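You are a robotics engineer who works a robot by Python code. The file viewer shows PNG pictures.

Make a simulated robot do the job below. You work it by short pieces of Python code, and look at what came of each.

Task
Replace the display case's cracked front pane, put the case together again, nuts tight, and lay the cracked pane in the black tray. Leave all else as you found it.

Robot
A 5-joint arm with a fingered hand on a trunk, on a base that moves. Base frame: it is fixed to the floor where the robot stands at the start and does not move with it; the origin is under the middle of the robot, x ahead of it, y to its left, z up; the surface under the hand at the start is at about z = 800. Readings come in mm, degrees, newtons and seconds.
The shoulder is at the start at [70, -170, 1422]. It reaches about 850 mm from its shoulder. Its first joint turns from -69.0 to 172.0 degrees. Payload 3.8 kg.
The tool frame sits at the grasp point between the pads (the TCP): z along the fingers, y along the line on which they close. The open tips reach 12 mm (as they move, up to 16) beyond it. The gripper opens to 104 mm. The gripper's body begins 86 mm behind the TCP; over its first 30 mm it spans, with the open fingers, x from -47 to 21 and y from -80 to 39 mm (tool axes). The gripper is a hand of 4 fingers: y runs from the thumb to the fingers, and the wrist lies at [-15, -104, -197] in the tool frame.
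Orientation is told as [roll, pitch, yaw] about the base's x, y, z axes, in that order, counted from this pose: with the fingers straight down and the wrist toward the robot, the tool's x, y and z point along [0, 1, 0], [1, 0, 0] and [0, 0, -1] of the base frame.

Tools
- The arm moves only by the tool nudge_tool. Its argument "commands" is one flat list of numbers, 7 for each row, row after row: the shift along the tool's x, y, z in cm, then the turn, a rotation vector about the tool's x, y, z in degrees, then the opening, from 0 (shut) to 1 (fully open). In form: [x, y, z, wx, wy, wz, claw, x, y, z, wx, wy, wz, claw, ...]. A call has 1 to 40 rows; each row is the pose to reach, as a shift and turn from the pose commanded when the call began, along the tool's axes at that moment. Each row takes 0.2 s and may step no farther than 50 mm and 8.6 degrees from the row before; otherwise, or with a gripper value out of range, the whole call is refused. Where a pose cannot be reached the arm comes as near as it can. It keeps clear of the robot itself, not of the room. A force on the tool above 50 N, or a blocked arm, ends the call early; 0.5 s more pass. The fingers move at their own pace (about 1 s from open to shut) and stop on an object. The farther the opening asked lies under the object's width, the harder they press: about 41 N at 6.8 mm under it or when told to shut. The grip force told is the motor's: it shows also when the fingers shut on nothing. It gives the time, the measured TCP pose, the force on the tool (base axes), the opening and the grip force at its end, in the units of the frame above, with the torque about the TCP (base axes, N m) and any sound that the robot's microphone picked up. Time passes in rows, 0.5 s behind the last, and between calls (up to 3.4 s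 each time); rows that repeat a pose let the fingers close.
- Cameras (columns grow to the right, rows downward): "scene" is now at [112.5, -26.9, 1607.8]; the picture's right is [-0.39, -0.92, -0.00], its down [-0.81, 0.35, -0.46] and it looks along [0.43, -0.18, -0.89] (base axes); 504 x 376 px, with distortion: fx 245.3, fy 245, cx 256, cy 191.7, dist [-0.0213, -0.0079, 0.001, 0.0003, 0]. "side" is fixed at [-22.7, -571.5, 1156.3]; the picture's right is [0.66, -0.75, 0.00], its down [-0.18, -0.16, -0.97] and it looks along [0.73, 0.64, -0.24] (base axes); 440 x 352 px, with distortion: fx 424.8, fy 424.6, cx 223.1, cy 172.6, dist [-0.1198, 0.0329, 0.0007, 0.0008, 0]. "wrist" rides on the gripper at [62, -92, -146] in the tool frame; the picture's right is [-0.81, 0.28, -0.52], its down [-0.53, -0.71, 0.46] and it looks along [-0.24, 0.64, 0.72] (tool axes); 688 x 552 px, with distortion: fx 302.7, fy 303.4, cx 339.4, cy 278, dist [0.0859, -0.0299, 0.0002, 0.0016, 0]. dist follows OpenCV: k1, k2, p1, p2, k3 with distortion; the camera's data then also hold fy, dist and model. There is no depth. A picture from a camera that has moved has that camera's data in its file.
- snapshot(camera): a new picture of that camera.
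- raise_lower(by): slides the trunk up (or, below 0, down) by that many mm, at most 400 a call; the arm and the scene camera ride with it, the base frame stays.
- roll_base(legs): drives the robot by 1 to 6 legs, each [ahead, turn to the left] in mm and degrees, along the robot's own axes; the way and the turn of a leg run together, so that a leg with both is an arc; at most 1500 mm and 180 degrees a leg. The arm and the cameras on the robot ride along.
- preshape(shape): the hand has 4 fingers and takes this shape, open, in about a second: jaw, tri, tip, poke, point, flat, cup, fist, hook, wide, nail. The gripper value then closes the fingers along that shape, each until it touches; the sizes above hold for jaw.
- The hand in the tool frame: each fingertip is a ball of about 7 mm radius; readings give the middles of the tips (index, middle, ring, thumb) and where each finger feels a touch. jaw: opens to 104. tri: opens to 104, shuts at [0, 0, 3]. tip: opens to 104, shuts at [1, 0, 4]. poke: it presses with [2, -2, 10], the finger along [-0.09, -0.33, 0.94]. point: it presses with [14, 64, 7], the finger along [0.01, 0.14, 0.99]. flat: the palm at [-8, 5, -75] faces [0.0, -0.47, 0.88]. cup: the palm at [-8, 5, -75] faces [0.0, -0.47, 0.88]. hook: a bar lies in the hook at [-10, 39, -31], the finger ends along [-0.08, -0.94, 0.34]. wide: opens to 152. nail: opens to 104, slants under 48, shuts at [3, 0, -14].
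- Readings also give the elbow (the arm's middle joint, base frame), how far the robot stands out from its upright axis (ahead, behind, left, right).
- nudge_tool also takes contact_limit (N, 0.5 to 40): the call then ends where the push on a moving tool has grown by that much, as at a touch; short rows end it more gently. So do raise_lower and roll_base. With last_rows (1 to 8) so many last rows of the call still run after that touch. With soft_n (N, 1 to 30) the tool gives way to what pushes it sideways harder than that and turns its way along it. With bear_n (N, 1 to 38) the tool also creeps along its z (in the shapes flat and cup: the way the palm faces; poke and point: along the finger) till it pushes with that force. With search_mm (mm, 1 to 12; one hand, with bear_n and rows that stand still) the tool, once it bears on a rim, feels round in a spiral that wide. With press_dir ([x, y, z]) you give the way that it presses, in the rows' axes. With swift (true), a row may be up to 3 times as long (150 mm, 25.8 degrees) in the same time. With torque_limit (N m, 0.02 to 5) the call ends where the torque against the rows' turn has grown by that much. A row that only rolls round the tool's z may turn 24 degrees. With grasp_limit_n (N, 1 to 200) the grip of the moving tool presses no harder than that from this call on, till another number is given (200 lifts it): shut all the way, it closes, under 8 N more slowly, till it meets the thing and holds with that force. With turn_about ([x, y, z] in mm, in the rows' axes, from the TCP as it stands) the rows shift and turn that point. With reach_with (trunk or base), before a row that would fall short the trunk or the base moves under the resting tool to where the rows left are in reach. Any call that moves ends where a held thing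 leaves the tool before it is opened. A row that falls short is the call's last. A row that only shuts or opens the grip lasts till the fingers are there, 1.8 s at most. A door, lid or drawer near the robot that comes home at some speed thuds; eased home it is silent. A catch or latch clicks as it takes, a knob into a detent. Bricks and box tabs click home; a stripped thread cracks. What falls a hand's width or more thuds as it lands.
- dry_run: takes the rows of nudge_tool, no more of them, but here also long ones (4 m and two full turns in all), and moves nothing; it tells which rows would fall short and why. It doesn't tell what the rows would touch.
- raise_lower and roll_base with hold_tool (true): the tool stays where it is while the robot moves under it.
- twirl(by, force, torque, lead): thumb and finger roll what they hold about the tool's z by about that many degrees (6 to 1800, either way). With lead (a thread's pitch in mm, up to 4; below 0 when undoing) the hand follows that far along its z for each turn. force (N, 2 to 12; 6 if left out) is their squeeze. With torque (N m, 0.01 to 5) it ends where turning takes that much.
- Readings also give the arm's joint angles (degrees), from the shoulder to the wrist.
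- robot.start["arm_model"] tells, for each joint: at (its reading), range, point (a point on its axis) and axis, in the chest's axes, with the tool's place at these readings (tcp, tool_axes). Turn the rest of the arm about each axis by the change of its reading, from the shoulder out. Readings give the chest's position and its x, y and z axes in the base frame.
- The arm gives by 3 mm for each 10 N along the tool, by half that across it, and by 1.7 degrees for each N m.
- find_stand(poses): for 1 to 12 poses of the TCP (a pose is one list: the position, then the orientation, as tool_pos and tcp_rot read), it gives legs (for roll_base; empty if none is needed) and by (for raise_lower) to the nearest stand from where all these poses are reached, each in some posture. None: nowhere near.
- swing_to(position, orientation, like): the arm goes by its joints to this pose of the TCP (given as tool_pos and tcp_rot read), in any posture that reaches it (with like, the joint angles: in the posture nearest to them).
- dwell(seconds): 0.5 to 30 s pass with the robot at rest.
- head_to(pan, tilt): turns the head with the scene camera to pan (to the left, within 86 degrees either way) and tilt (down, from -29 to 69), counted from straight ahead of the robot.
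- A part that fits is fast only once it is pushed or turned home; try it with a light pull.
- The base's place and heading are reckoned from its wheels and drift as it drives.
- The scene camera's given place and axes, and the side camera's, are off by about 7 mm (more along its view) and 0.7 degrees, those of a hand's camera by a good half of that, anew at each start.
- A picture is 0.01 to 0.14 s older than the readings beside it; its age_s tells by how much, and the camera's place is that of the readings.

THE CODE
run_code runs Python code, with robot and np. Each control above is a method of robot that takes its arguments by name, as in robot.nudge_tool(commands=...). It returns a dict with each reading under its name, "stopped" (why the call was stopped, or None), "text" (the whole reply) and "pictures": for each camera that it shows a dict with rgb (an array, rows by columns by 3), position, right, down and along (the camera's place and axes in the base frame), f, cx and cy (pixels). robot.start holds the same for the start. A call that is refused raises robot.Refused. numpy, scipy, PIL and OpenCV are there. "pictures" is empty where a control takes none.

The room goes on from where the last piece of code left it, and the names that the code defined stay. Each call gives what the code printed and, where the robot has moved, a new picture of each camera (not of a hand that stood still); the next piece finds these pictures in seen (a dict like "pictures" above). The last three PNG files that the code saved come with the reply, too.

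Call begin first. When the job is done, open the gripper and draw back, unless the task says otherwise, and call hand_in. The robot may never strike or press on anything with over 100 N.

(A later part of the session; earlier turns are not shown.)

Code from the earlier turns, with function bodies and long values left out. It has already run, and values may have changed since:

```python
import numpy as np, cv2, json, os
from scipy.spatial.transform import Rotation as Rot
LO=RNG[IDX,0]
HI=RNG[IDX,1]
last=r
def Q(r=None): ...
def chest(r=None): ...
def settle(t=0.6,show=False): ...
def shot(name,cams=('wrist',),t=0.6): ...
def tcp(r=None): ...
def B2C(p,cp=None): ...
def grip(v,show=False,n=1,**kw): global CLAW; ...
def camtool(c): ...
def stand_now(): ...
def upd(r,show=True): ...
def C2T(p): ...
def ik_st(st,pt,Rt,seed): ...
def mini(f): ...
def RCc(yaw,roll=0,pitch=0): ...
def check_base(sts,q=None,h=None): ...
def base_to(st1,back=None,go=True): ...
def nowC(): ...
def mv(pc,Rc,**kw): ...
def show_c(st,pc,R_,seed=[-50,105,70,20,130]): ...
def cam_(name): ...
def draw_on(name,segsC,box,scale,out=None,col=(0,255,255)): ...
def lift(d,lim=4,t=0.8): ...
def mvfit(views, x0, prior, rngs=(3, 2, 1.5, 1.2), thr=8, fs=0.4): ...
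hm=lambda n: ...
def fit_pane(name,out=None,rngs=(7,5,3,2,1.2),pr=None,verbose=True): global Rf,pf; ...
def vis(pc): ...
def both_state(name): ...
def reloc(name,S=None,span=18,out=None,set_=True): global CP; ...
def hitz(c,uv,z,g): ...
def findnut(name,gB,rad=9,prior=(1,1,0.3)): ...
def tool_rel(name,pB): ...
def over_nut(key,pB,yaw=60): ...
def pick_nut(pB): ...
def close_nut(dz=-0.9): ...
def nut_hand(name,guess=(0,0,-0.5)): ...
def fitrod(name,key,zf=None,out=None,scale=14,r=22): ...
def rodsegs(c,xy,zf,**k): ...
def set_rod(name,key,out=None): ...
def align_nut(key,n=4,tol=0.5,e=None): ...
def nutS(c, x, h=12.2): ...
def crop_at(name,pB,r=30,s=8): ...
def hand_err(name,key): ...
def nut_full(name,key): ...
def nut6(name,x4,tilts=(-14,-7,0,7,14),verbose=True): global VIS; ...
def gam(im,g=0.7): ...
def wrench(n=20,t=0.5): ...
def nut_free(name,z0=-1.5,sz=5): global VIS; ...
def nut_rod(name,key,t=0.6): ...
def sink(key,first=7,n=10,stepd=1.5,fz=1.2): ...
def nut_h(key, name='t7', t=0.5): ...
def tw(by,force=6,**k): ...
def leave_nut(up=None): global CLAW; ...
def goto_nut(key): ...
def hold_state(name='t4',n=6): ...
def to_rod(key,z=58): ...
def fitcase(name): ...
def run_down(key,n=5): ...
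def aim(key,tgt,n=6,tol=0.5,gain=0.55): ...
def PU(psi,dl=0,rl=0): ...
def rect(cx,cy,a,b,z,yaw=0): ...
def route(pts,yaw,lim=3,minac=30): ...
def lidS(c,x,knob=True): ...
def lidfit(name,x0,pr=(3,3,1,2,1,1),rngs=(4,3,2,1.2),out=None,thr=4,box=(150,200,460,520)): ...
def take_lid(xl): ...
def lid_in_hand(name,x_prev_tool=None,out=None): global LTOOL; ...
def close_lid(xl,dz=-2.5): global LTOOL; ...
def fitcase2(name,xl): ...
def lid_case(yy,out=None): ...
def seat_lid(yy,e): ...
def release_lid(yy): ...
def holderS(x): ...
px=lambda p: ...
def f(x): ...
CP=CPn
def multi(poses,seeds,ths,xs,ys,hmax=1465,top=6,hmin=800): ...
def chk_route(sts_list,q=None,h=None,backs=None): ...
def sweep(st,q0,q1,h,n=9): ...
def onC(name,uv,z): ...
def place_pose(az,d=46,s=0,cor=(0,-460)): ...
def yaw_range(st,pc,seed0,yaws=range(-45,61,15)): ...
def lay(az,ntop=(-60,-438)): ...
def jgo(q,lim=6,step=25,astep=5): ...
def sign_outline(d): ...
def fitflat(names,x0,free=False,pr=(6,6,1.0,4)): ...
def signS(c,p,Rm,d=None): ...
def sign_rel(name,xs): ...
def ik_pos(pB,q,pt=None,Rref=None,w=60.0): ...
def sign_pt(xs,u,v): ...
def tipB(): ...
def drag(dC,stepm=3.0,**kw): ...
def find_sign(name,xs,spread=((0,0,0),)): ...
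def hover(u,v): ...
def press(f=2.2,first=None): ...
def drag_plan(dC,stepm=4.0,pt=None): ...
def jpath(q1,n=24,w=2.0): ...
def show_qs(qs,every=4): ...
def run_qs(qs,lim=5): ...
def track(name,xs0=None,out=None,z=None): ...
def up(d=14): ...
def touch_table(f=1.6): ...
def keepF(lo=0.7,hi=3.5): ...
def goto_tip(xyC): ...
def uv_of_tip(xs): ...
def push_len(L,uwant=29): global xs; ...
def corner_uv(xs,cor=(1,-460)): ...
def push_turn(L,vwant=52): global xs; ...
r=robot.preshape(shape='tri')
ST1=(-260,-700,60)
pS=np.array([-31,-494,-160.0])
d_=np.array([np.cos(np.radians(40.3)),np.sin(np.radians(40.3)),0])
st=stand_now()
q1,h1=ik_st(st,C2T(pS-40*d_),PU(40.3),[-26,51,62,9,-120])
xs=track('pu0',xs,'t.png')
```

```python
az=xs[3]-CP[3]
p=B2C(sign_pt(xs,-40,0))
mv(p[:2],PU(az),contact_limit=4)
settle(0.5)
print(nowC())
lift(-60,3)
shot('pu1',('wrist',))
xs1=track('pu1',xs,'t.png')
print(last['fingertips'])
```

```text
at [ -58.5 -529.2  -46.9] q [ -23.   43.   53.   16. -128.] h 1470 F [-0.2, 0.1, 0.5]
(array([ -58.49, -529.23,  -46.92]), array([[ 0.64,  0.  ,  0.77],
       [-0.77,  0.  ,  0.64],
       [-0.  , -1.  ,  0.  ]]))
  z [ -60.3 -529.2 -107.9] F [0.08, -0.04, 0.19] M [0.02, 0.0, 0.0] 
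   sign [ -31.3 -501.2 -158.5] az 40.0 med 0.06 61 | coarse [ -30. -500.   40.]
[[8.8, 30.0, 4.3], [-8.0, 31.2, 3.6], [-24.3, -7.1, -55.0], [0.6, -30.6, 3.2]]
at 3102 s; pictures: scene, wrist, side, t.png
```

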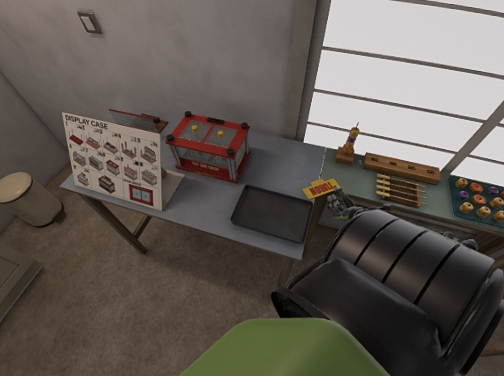

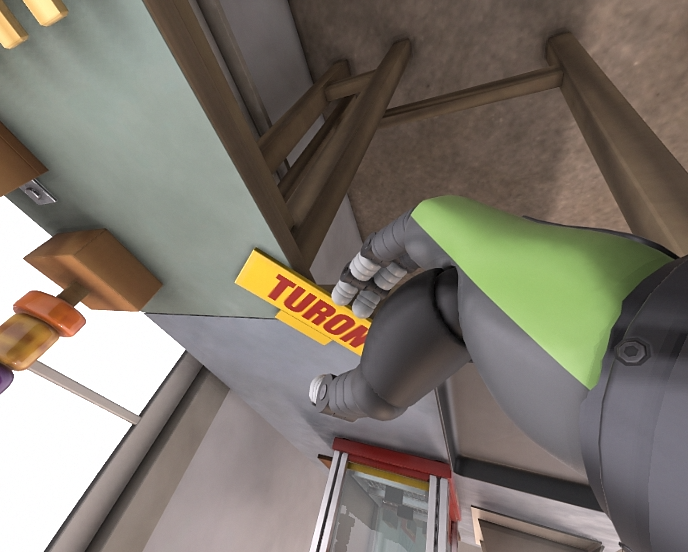

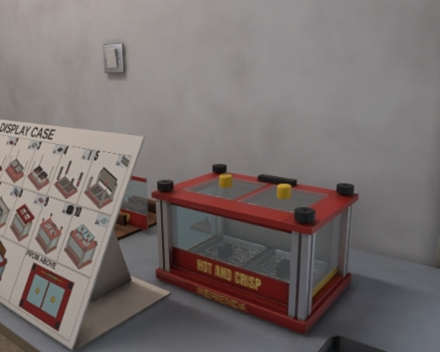

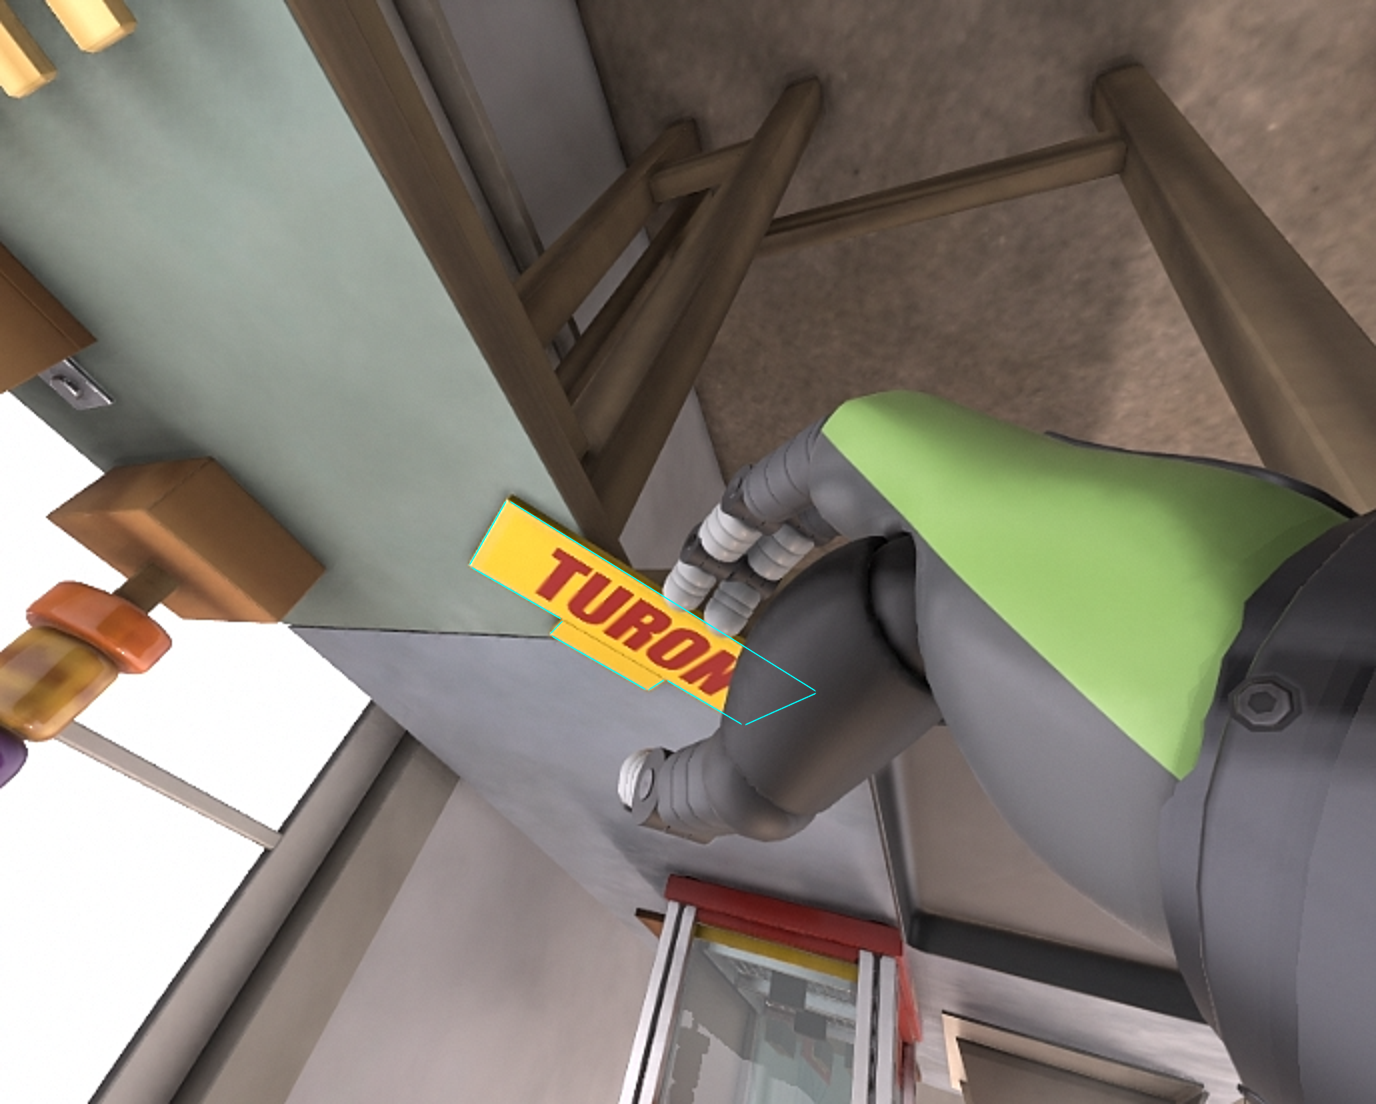

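```python
lift(-164-nowC()[0][2],3)
shot('pu2',('wrist',))
xs2=track('pu2',xs1,'t.png')
def rel(xs):
    p,R=tcp(); a=np.radians(xs[3]); d=p-xs[:3]
    return np.array([d[0]*np.cos(a)+d[1]*np.sin(a),-d[0]*np.sin(a)+d[1]*np.cos(a),d[2]])
print(rel(xs2), rel(xs1))
```

```text
z [ -60.5 -529.2 -163.7] F [-0.17, 0.04, -0.08] M [-0.02, 0.03, 0.04] 
   sign [ -31.1 -503.7 -158.8] az 39.8 med 0.12 67 | coarse [ -32. -504.   40.]
[-38.95  -0.79  -4.91] [-40.43  -2.7   -5.18]
at 3107 s; pictures: scene, wrist, side, t.png
```

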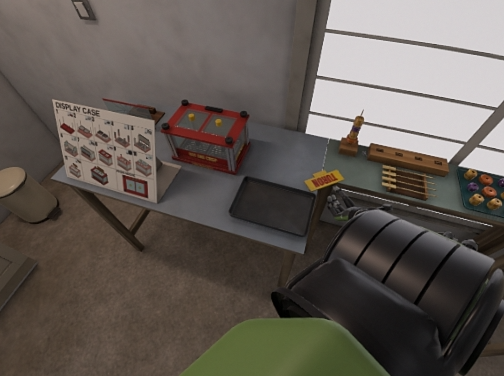

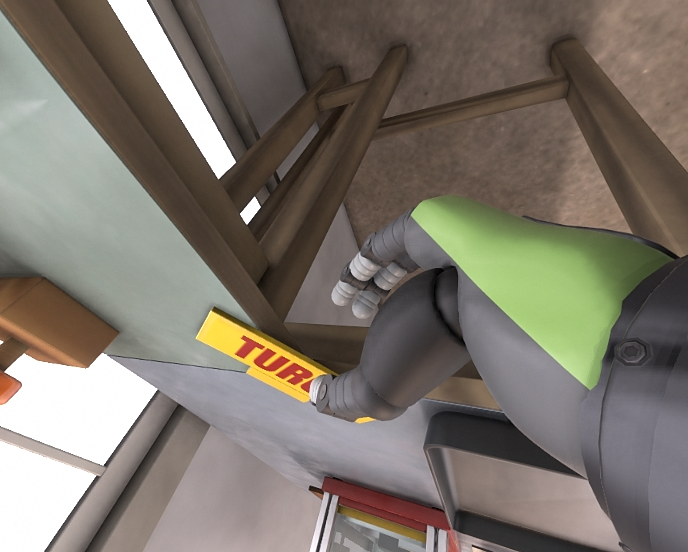

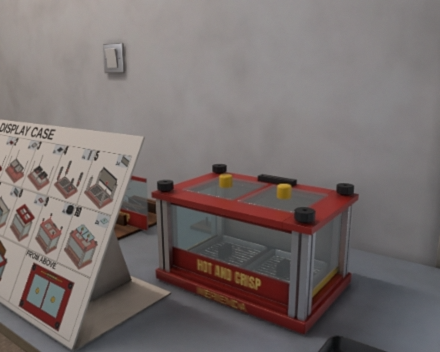

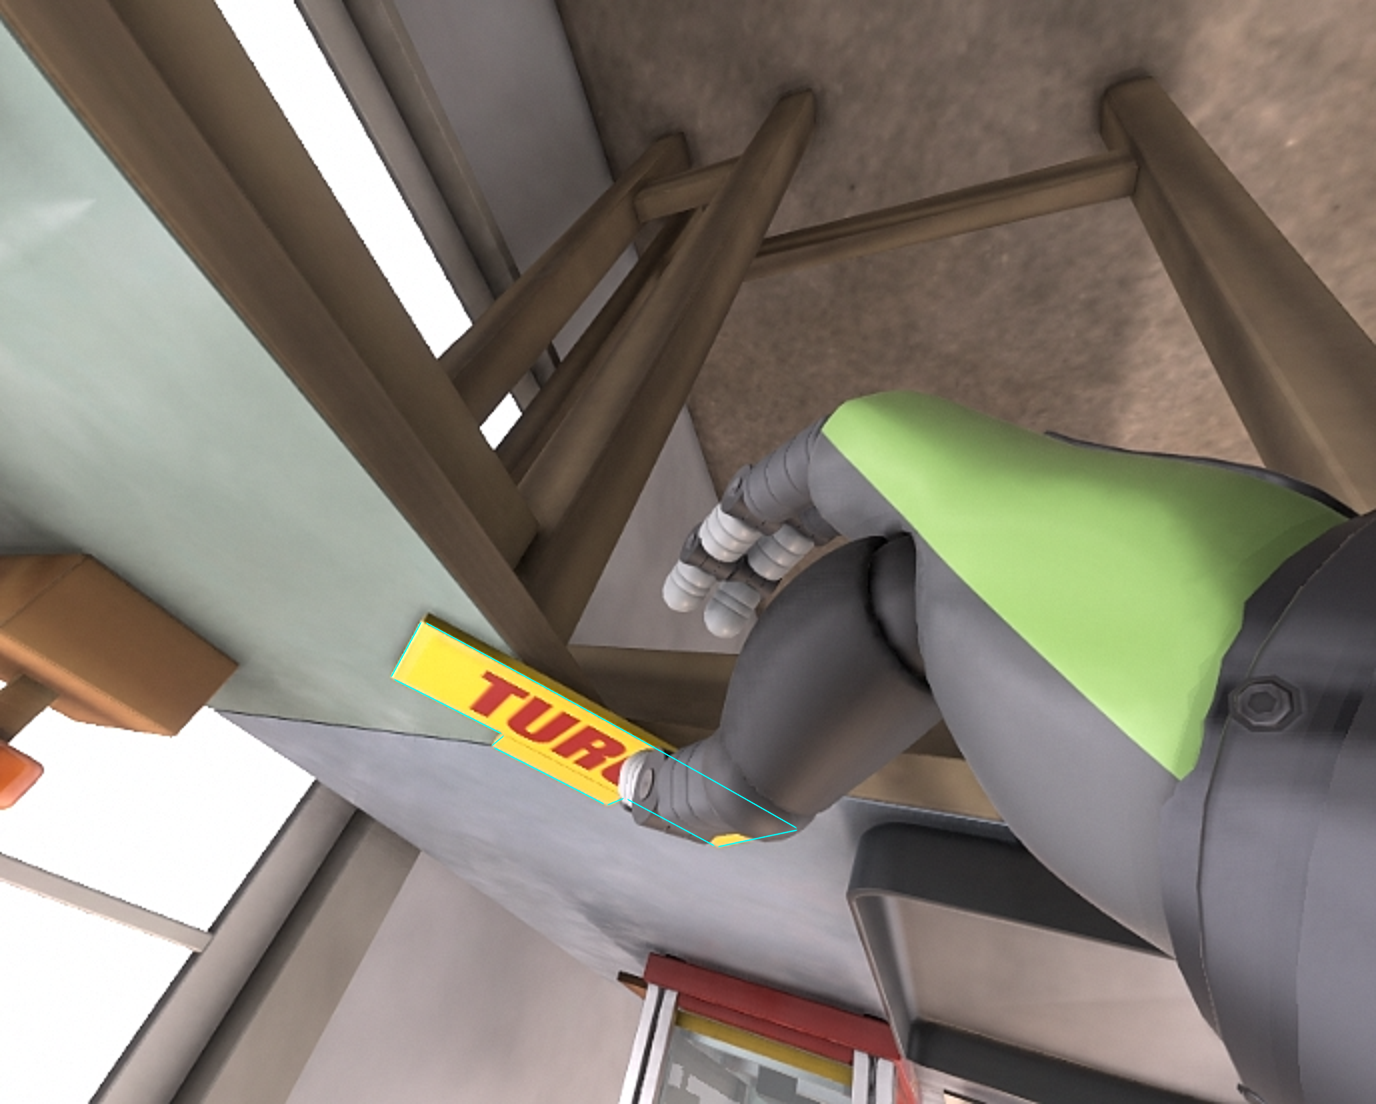

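```python
xs=(xs1+xs2)/2
az=xs[3]-CP[3]
zm=xs[2]-1.6
for u in [-24,-14,-5,3]:
    p=sign_pt(xs,u,0.5)
    mv(B2C(p)[:2],PU(az),contact_limit=2.5); settle(0.5)
    print(rel(xs).round(1))
    lift(zm-5-tcp()[0][2],2.5,0.5)
    print(rel(xs).round(1))
shot('pu3',('wrist',))
xs3=track('pu3',xs,'t.png'); print(rel(xs3))
```

```text
at [ -49.  -517.7 -145.9] q [ -24.   45.   58.   12. -126.] h 1356 F [0.4, 0.5, -0.1]
[-23.4  -0.3  12.7]
  z [ -48.3 -518.4 -164.4] F [-0.13, 0.32, -0.2] M [0.04, -0.02, -0.01] 
[-23.4  -1.2  -5.8]
at [ -41.8 -511.  -153.1] q [ -25.   47.   61.   10. -124.] h 1335 F [0.8, -0.3, 0.7]
[-14.1   0.1   4.9]
  z [ -43.2 -511.7 -165.2] F [-0.14, -0.14, 0.04] M [-0.02, -0.01, 0.02] 
[-15.2   0.6  -6.6]
at [ -33.5 -505.3 -148.1] q [ -26.   49.   63.    8. -122.] h 1325 F [-0.6, -0.4, 0.1]
[-3.6 -0.6 10.5]
  z [ -32.5 -505.4 -164.6] F [0.19, 0.03, 0.08] M [-0.01, 0.03, -0.01] 
[-3.  -1.4 -6. ]
at [ -28.7 -500.  -157.5] q [ -26.   50.   66.    6. -120.] h 1307 F [-0.4, 0.7, -0.1]
[3.5 0.3 1.1]
  z [ -29.  -499.2 -164.6] F [-0.15, 0.61, -0.05] M [0.01, -0.05, 0.03] 
[ 3.8  1.1 -5.9]
   sign [ -31.4 -502.2 -158. ] az 39.8 med 0.1 55 | coarse [ -32. -504.   42.]
[ 3.75  0.78 -6.6 ]
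at 3125 s; pictures: scene, wrist, side, t.png
```

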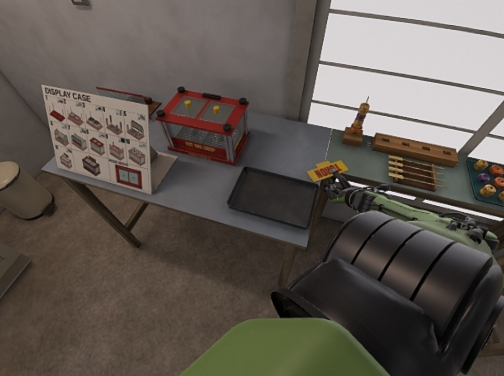

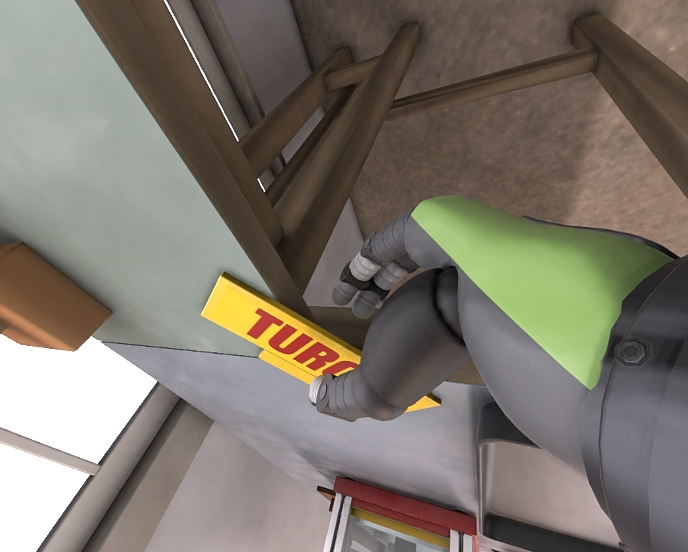

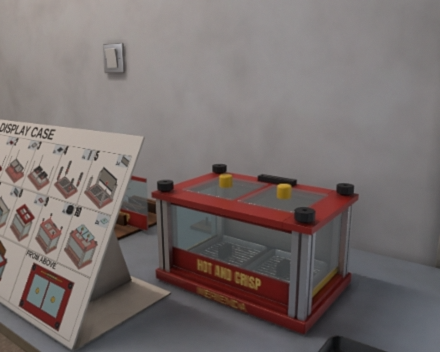

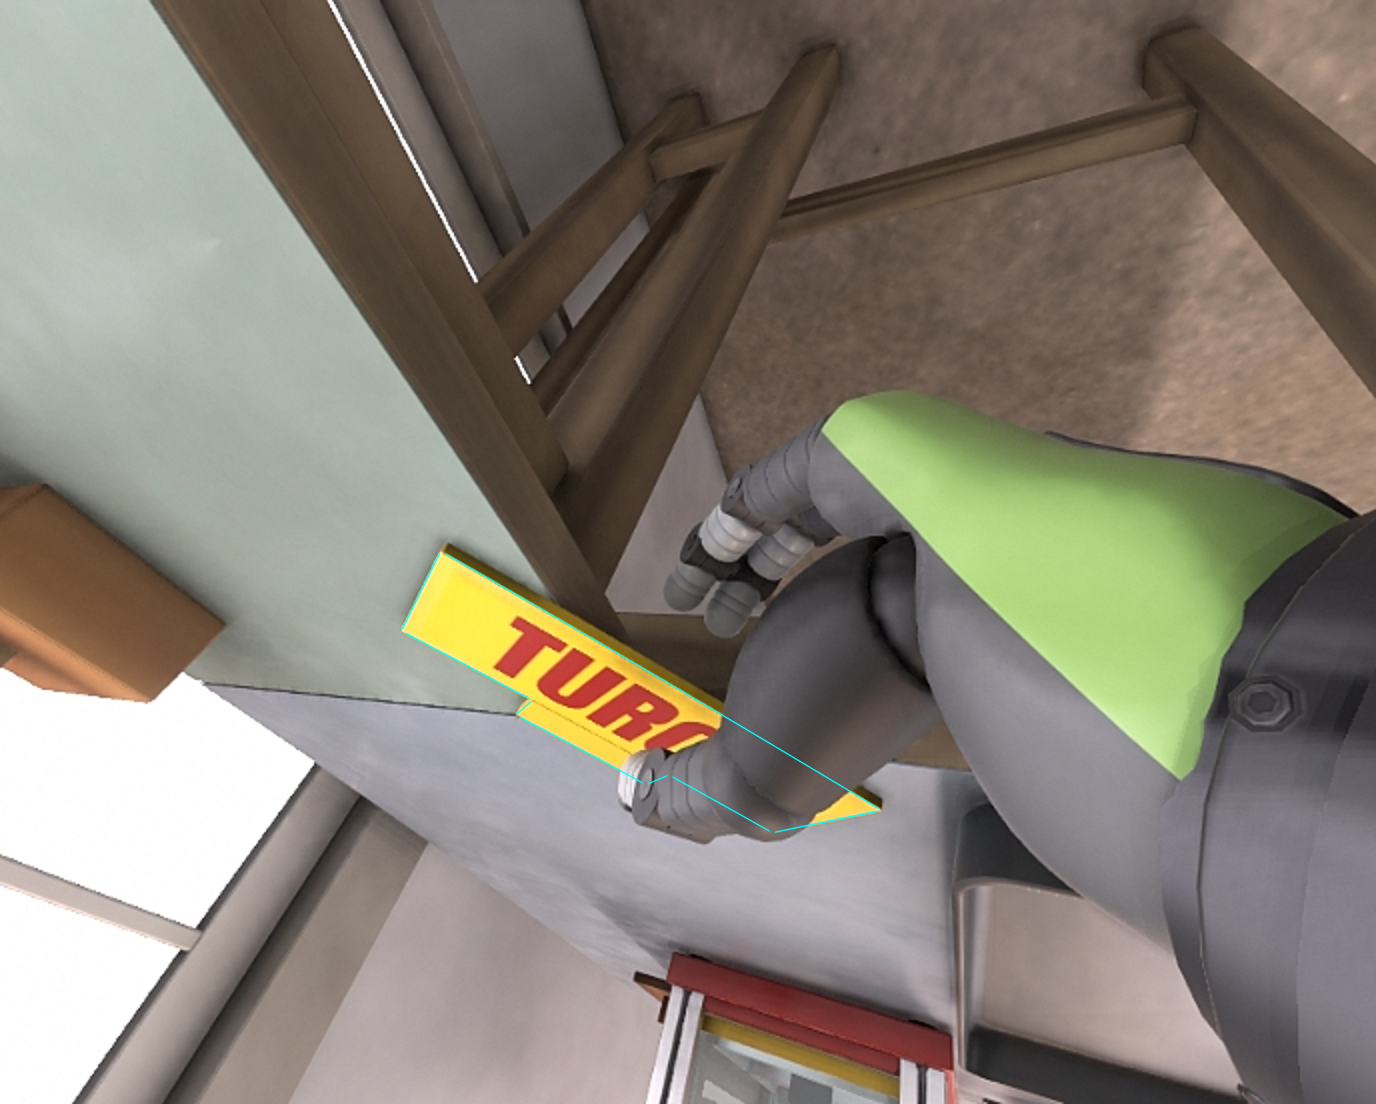

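```python
p=sign_pt(xs,12.5,1.0)
mv(B2C(p)[:2],PU(az),contact_limit=2.5); settle(0.5)
print(rel(xs).round(1))
lift(xs[2]-1.3-tcp()[0][2],2.5,0.5)
print(rel(xs).round(1))
grip(0.2); settle(0.6)
print(last['fingertips'], last['mean force'], rel(xs).round(1))
shot('pu4',('wrist',))
xs4=track('pu4',xs,'t.png'); print(rel(xs4)); print(nowC())
```

```text
at [ -21.  -492.4 -145.7] q [ -28.   53.   69.    3. -117.] h 1300 F [-1.9, 0.2, -0.6]
[14.4  1.8 13.1]
  z [ -19.8 -491.5 -160.5] F [0.05, 0.1, 0.12] M [0.01, 0.0, 0.02] 
[15.8  1.1 -1.9]
[[9.2, 17.3, 4.5], [-7.7, 16.4, 3.4], [-25.0, -7.6, -54.6], [0.3, -18.1, 2.3]] [-1.33, -0.45, 0.31] [15.6  1.  -1.9]
   sign [ -30.3 -502.  -158.6] az 39.7 med 0.08 47 | coarse [ -30. -502.   40.]
[14.62  1.58 -1.86]
(array([ -20.03, -491.5 , -160.47]), array([[ 0.64,  0.  ,  0.77],
       [-0.77,  0.  ,  0.64],
       [-0.  , -1.  ,  0.  ]]))
at 3132 s; pictures: scene, wrist, side, t.png
```

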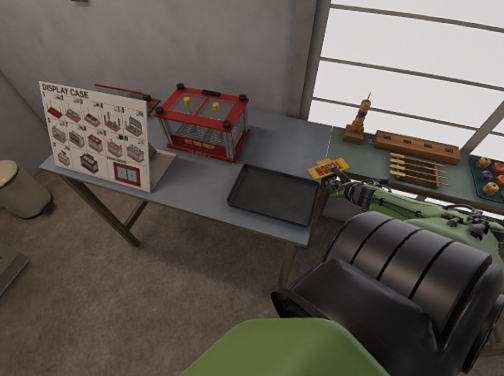

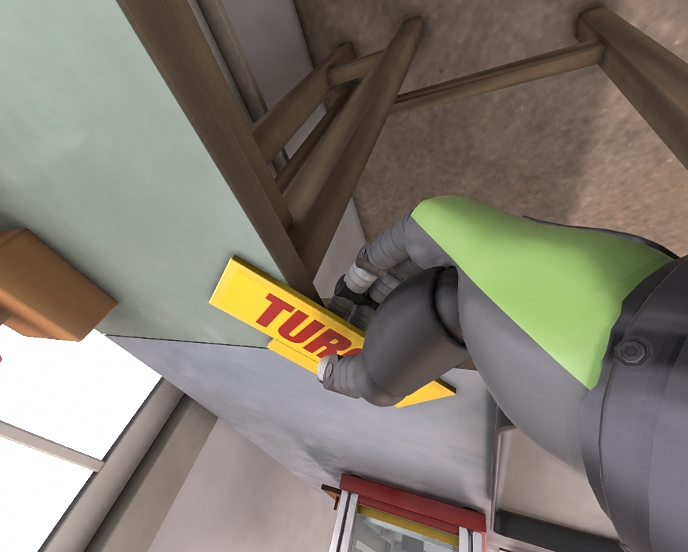

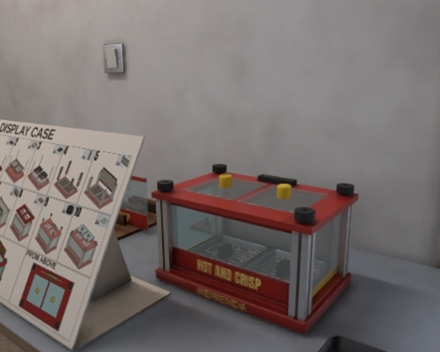

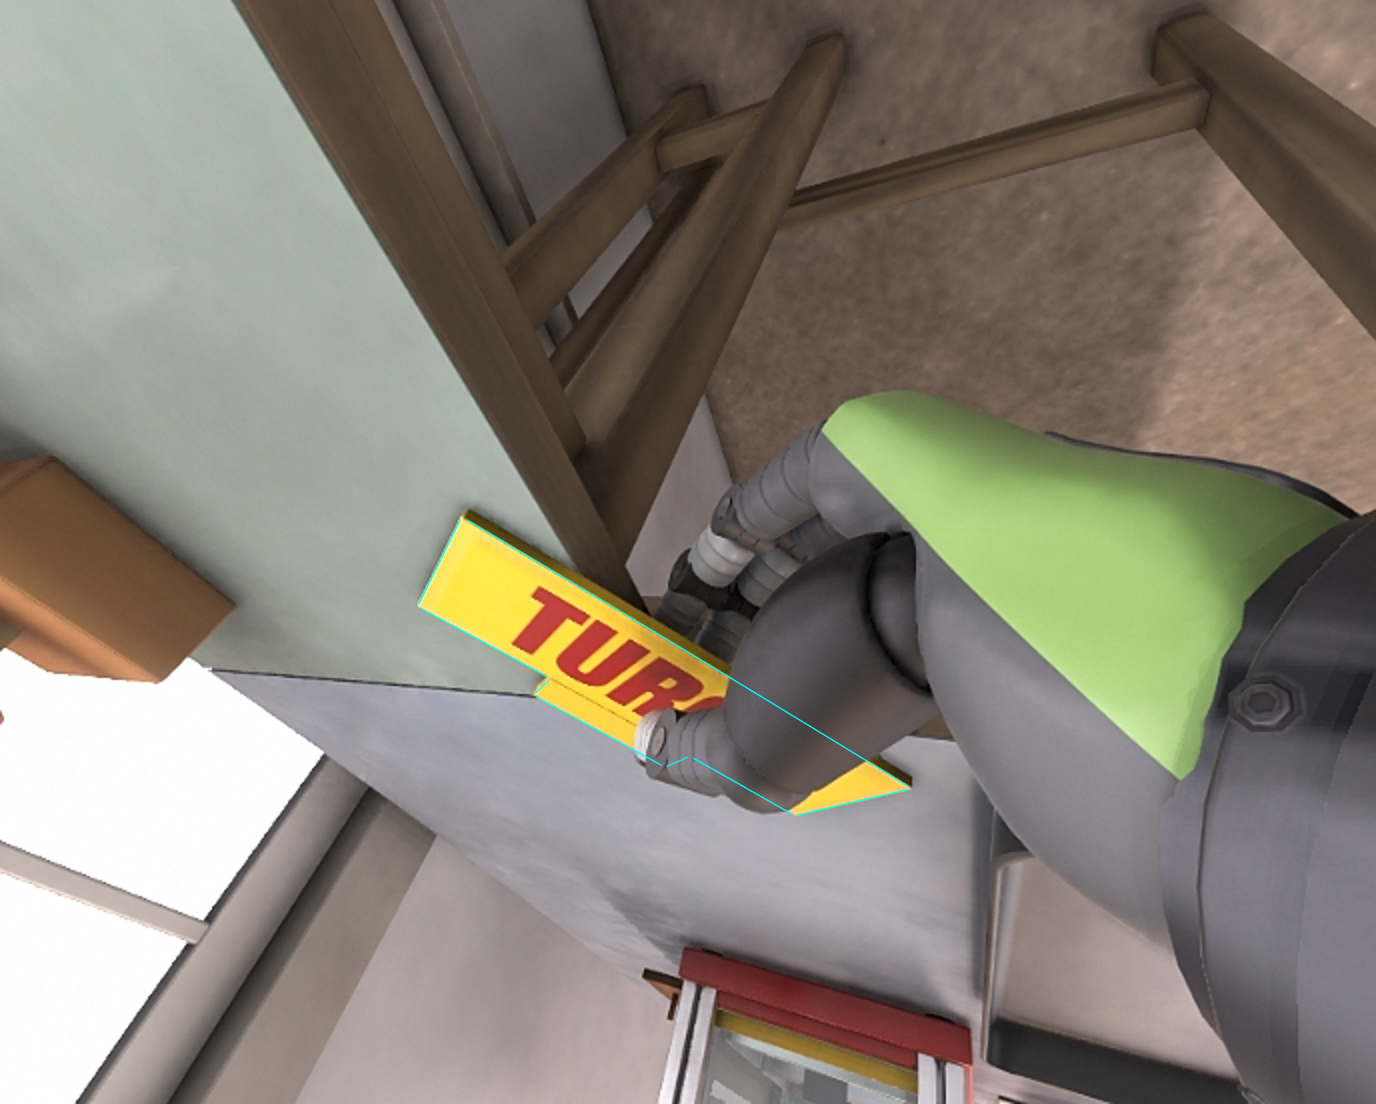

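```python
print(last['text'][-700:])
p=sign_pt(xs,12,3.0)
mv(B2C(p)[:2],PU(az),contact_limit=2.5); settle(0.6)
print(rel(xs).round(1), last['mean force'])
if abs(xs[2]-1.3-tcp()[0][2])>0.6: lift(xs[2]-1.3-tcp()[0][2],2.5,0.8)
print(rel(xs).round(1), last['mean force'], last['fingertips'])
print(last['text'][-900:])
```

```text
l_pos: [536.1, -635.7, 801.5]
tcp_rot: [-152.6, 89.9, 74.9]
contact_force: [-1.8, -0.5, -0.2]
mean force: [-0.67, 0.19, 0.03]
moment: [-0.03, 0.06, 0.0]
width: 21.1
grasp_force: 0.0
shape: tri
fingertips: [[9.2, 17.3, 4.5], [-7.7, 16.4, 3.4], [-25.0, -7.6, -54.6], [0.3, -18.1, 2.3]]
touch: [[13.3, 18.1, 11.6], -, -, -]
joint angles: [-27.4, 53.3, 0.0, 68.9, 0.0, 3.2, -117.0]
elbow: [218.0, -902.3, 1089.2]
trunk travel left (down, up): [-736.0, 204.0]
robot x, y, heading: [-183.0, -722.3, 65.5]
stands out: [394.0, 272.0, 309.0, 646.0]
chest position: [-184.3, -721.5, 1285.3]
chest axes: [[0.4148, 0.9099, 0.0001], [-0.9099, 0.4148, 0.0002], [0.0001, -0.0002, 1.0]]
head pan, tilt: [-39.9, 54.9]
at [ -23.7 -492.7 -165. ] q [ -27.   53.   69.    3. -118.] h 1285 F [-0.6, 0.2, -0.4]
[12.   2.7 -6.3] [0.04, 0.27, -0.1]
  z [ -24.7 -492.6 -159.6] F [0.16, -0.49, 0.2] M [0.01, -0.03, 0.03] 
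[11.2  3.4 -1. ] [0.16, -0.49, 0.2] [[7.0, 17.3, 3.7], [-7.7, 16.4, 3.4], [-25.0, -7.6, -54.6], [0.3, -18.1, 2.3]]
time_s: 3136.5
tool_pos: [532.0, -637.7, 802.6]
tcp_rot: [-31.3, 89.7, -163.6]
contact_force: [-0.8, 0.1, -0.4]
mean force: [0.16, -0.49, 0.2]
moment: [0.01, -0.03, 0.03]
width: 21.7
grasp_force: 0.1
shape: tri
fingertips: [[7.0, 17.3, 3.7], [-7.7, 16.4, 3.4], [-25.0, -7.6, -54.6], [0.3, -18.1, 2.3]]
joint angles: [-27.8, 53.0, 0.0, 69.3, 0.0, 3.0, -117.1]
elbow: [215.5, -904.4, 1095.6]
trunk travel left (down, up): [-741.0, 199.0]
robot x, y, heading: [-183.0, -722.3, 65.5]
stands out: [391.0, 272.0, 309.0, 644.0]
chest position: [-184.7, -722.0, 1289.4]
chest axes: [[0.4148, 0.9099, 0.0], [-0.9099, 0.4148, 0.0003], [0.0003, -0.0001, 1.0]]
head pan, tilt: [-39.9, 54.9]
at 3137 s; pictures: scene, wrist, side
```

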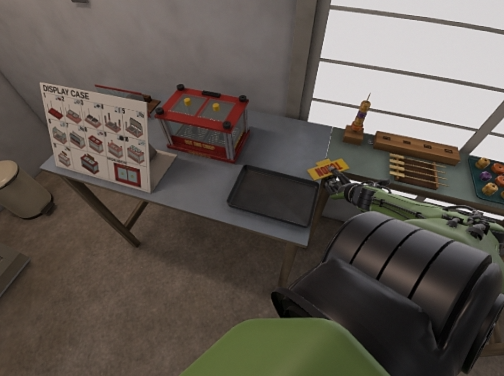

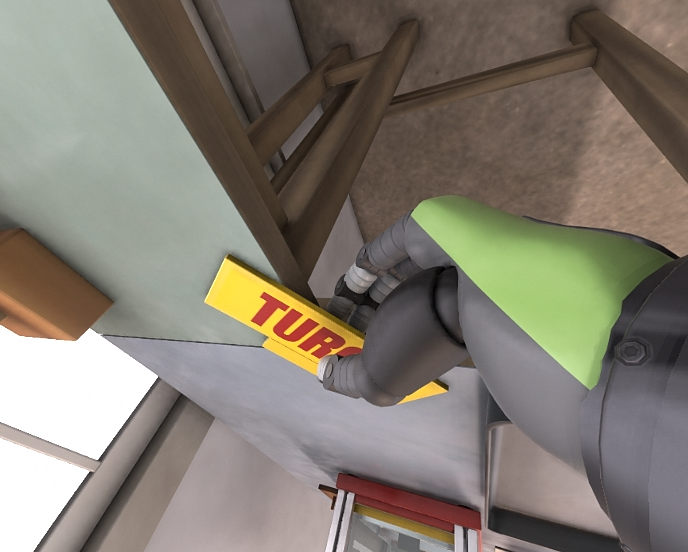

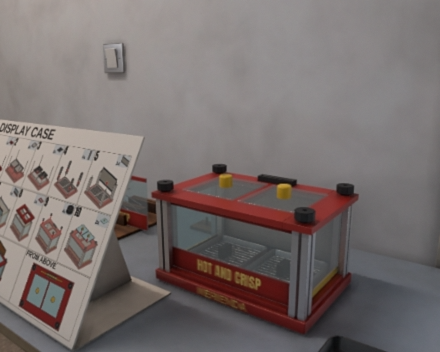

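```python
grip(0.11,grasp_limit_n=12); settle(0.5); print(last['fingertips'],last.get('touch'),last['mean force'])
grip(0.06); settle(0.5); print(last['fingertips'],last.get('touch'),last['mean force'])
grip(0.0,n=3); settle(0.8); print(last['width'],last['grasp_force'],last['fingertips'],last.get('touch'),last['mean force'],last['moment'])
shot('pu5',('wrist',))
xs5=track('pu5',xs,'t.png'); print(rel(xs5)); print(nowC())
```

```text
[[8.4, 11.7, 4.6], [-8.9, 13.4, 4.0], [-25.1, -7.2, -55.0], [0.3, -14.3, 3.6]] None [0.45, 0.12, 0.3]
[[8.2, 7.6, 2.7], [-9.1, 7.8, 3.3], [-25.5, -6.2, -62.8], [0.5, -7.3, 2.2]] [[7.8, 3.4, 3.0], [-8.7, 2.7, 2.8], None, [0.3, -1.3, 2.0]] [0.02, -0.13, 2.1]
5.2 11.7 [[8.2, 7.6, 2.7], [-7.9, 7.4, 3.4], [-25.5, -4.4, -66.2], [0.5, -7.3, 2.2]] [[8.2, 3.2, 2.5], [-7.6, 2.8, 3.1], None, [0.0, -1.1, 1.6]] [-0.32, -0.18, 1.18] [0.02, 0.0, 0.01]
   sign [ -29.3 -501.4 -159. ] az 40.0 med 0.07 52 | coarse [ -29. -502.   40.]
[9.49 4.13 0.15]
(array([ -24.7 , -492.14, -158.82]), array([[ 0.64, -0.01,  0.77],
       [-0.77, -0.  ,  0.64],
       [-0.  , -1.  , -0.  ]]))
at 3142 s; pictures: scene, wrist, side, t.png
```

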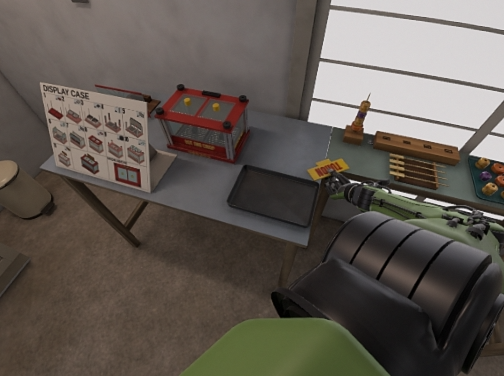

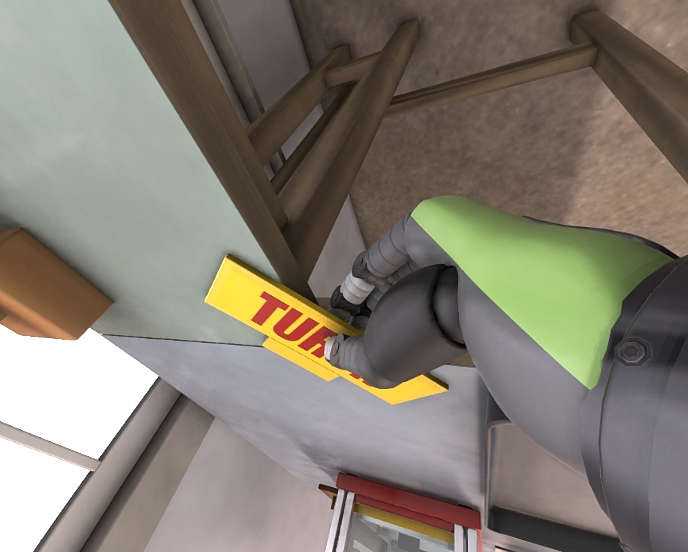

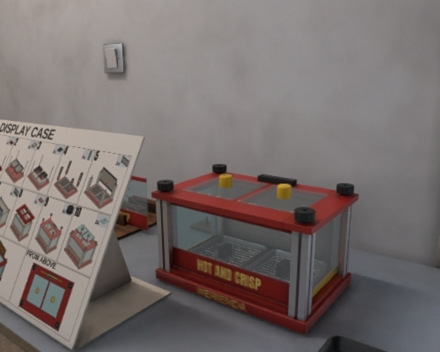

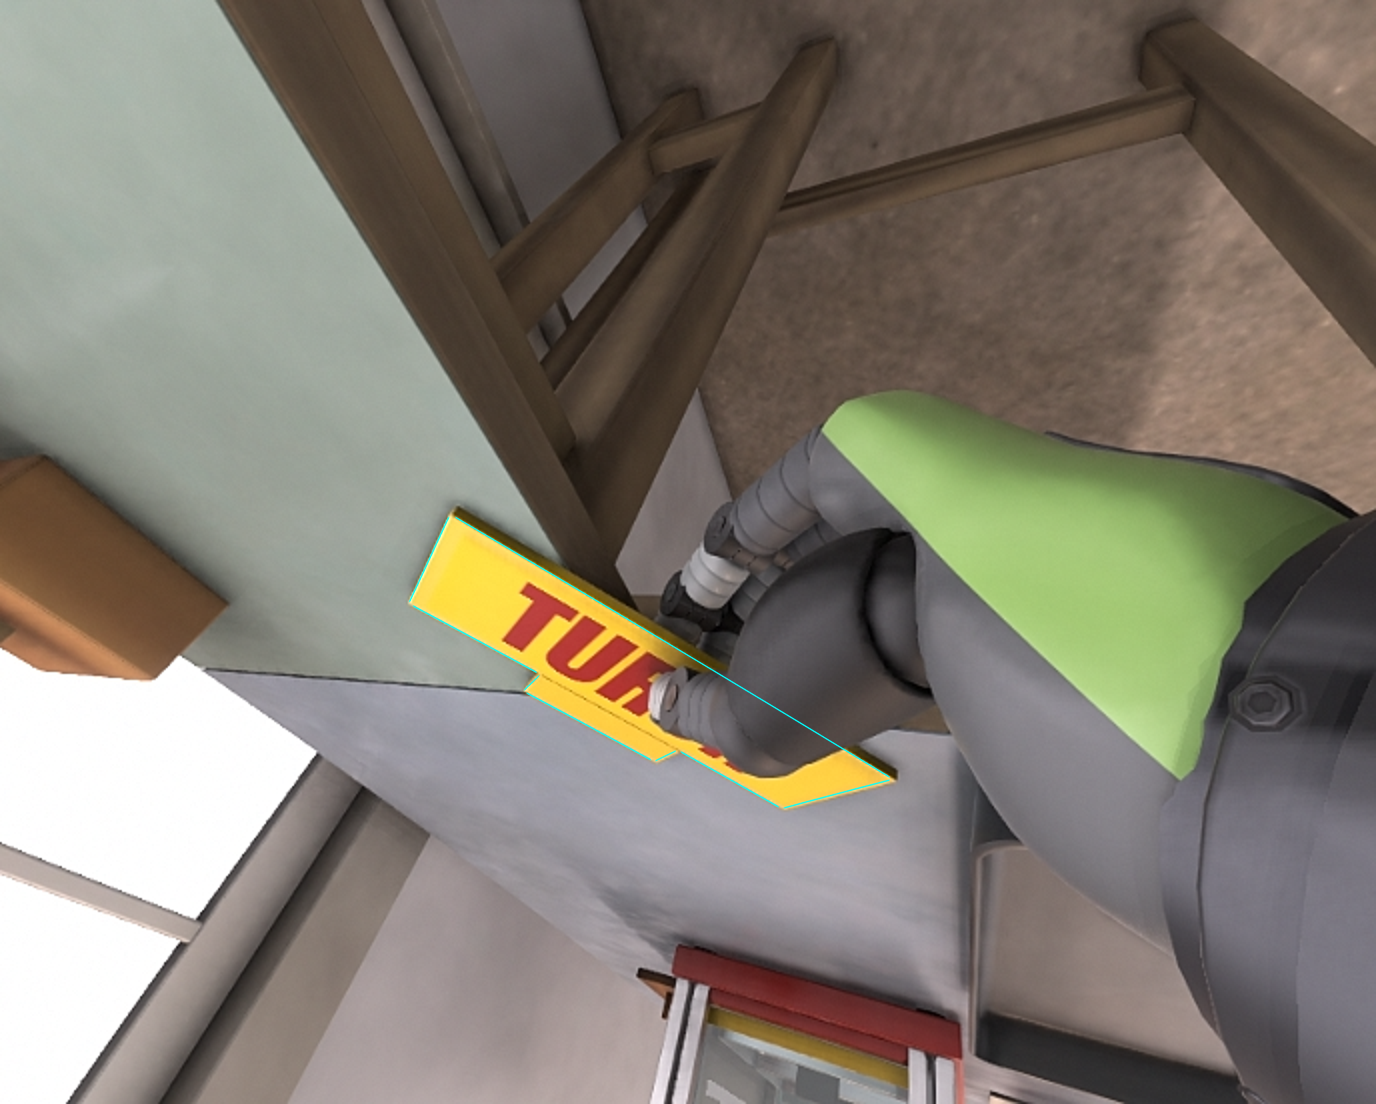

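```python
lift(4,4); print(last['width'],last.get('touch'))
lift(8,4); print(last['width'],last.get('touch'))
shot('pu6',('wrist',))
print(mini(mvfit)[:1500]); print(mini(fitflat)[:1200]); print(mini(camtool)[:600]); print(mini(fit_pane)[:1500])
```

```text
z [ -24.2 -491.8 -155.7] F [0.26, 0.28, -0.53] M [-0.02, -0.02, 0.0] 
4.9 [[9.0, 4.0, 3.6], [-10.1, 2.7, 3.5], None, [1.1, -0.4, 2.4]]
  z [ -25.1 -492.5 -148.4] F [-0.06, -0.24, -0.36] M [0.01, 0.02, 0.01] 
5.3 [[9.3, 3.3, 2.7], [-9.1, 2.9, 2.3], None, [1.1, -0.5, 2.1]]
('x', 'x')=np.array(x0,float); x0=?.copy(); prior=np.array(prior,float); rng=FOR rngs; #SWAP; #SWAP; ('c', 'fn')=FOR []; m=^; #LIST_APPEND; J; sample_edges(c,fn(x),rng,m,thr); #SWAP; m=^; fn=m; c=fn; E_=c; #MAKE_FUNCTION; #SET_FUNCTION_ATTRIBUTEclosure; f=<code>; #CALL_KW; ('s', 's')=('loss', 'f_scale', 'max_nfev'); x=30.x; J; fs; #MAKE_FUNCTION; n_=<code>(E_()); cov=(np.linalg.inv((s.jac.T@s.jac))*0.16000000000000003); RET [x,np.median(np.abs(s.fun[None:n_])),E_,np.sqrt(np.diag(cov))]; #SWAP; sum; #SWAP; m='soft_l1'; fn=x; c=f; #RERAISE
#SWAP; #SWAP; n=FOR []; #MAKE_FUNCTION; #SET_FUNCTION_ATTRIBUTEclosure; #SET_FUNCTION_ATTRIBUTEdefaults; #LIST_APPEND; J; [[free],<code>,hm(n)]; views=[n]; n=cam_(n); IF_FALSE free; J; IF_FALSE free; J; #CALL_KW; ('x', 'med')=('rngs', 'thr'); ('E', 'sd')=^; #MAKE_FUNCTION; RET [med,sum,<code>(E()),sd]; #SWAP; x; #SWAP; n=^; #RERAISE
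R=(Rof(c).T@CR); ('u', '_')=np.linalg.svd(R); ('vt', 'u')=^; ('R', 'c')=(^@vt); RET [(?['position']-(R@CT)),R]
('p', 'R')=tcp_at(name); Ro=(R@Rf.T); pin=(p+(R@PIN)); c=cam_(name); m=hm(name); best=None; #MAKE_FUNCTION; #SET_FUNCTION_ATTRIBUTEclosure; pose_=<code>; #MAKE_FUNCTION; #SET_FUNCTION_ATTRIBUTEclosure; fn=<code>; v0=FOR [(0, 0, 0),(0, 2.5, 0),(0, -2.5, 0),(0, 1.5, 2.5),(0, 1.5, -2.5),(0, -1.5, 2.5),(0, -1.5, -2.5)]; #CALL_KW; ('v', 'med')=('rngs',); ('E_', 'sd')=^; sc_=(len(E_[0])*np.exp((-med/0.3))); IF_NONE best; IF_FALSE (sc_bool(>)best[0]); best=[sc_,v,med,E_]; IF_TRUE (medbool(<)0.11); J; IF_TRUE (len(E_[0])bool(>)175); J; ^; J; ^; _=best; ('v', 'med')=^; E_=^; Rm=pose_(v); po=^; Rf=(Rm.T@R); pf=(po-(Rf@PIN)); B_=B2C(putS((np.array([[0,PD[3],-PD[2]],[0,-PD[3],-PD[2]],(0, 0, 0)])-po),pin,Rm)); IF_FALSE verbose; #CALL_KW; 'med'(round(med,2),len(E_[0]),'pinch',po.round(1),'tilt C',Rot.from_matrix(R2C(Rm)).as_rotvec,True,('degrees',),'bottom L',B_[0].round(1),'R',B_[1].round(1)); IF_FALSE out; draw_on(name,B2C(fn(v).reshape(-1,3)).reshape(-1,2,3),(100, 200, 560, 552),3,out); RET [B_,Rm]
at 3146 s; pictures: scene, wrist, side
```

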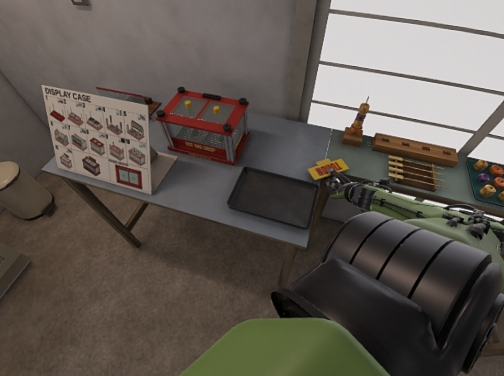

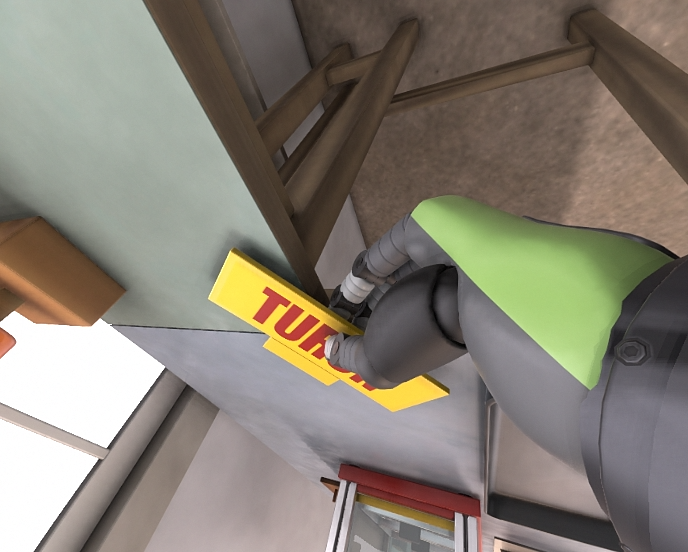

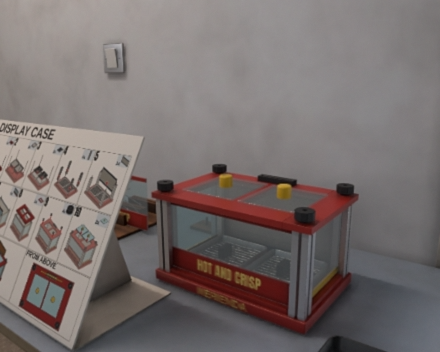

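```python
RS0=np.array([[0,-1,0],[0,0,-1],[1,0,0]],float)  # columns: u,v,n in tool
PCH=np.array([0.5,-0.8,2.5])   # thumb contact in tool
SH=np.array([12.0,4.0,0.0,0,0,0.0])  # thumb contact in sign coords (u,v,n), rotvec (tool axes, deg)
def sign_tool(v):
    Rs=Rot.from_rotvec(np.radians(v[3:])).as_matrix()@RS0
    return PCH-Rs@v[:3],Rs
def sign_world(name,v):
    p,R=camtool(cam_(name)) if name else tcp()
    ps,Rs=sign_tool(v)
    return p+R@ps,R@Rs
def fit_sign(name,out=None,starts=None,box=(160,200,520,470),verbose=True,pr=(4,4,0.6,8,8,8)):
    global SH
    c=cam_(name); m=hm(name); best=None
    fn=lambda v: signS(c,*sign_world(name,v))
    for d in (starts or [(0,0,0),(4,0,0),(-4,0,0),(0,0,3),(0,0,-3),(0,3,0),(0,-3,0)]):
        v0=SH+np.r_[0,0,0,d]; v0[2]=0
        v,med,E_,sd=mvfit([(c,fn,m)],v0,pr,rngs=(4,3,2,1.5,1.2))
        sc=len(E_[0][0] if isinstance(E_[0],tuple) else E_[0])*np.exp(-med/0.3)
        if best is None or sc>best[0]: best=(sc,v,med,E_,sd)
    sc,v,med,E_,sd=best; SH=v
    if verbose: print(name,'SH',v.round(2),'med',round(med,2),len(E_[0]),'sd',sd.round(2))
    if out: draw_on(name,B2C(fn(v).reshape(-1,3)).reshape(-1,2,3),box,4,out)
    return v
fit_sign('pu5'); fit_sign('pu6','t.png')
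settle(4); shot('pu7'); fit_sign('pu7')
```

```text
pu5 SH [14.07  2.32  0.06  0.39 -0.66 -0.4 ] med 0.07 52 sd [0.61 0.12 0.4  0.16 0.23 0.17]
pu6 SH [15.9   2.12 -0.53  2.55 -1.54  2.95] med 0.07 59 sd [0.33 0.13 0.2  0.11 0.24 0.17]
pu7 SH [16.03  1.61 -0.57  2.32 -1.    2.5 ] med 0.07 59 sd [0.34 0.12 0.21 0.11 0.24 0.17]
at 3150 s; pictures: scene, wrist, side, t.png
```

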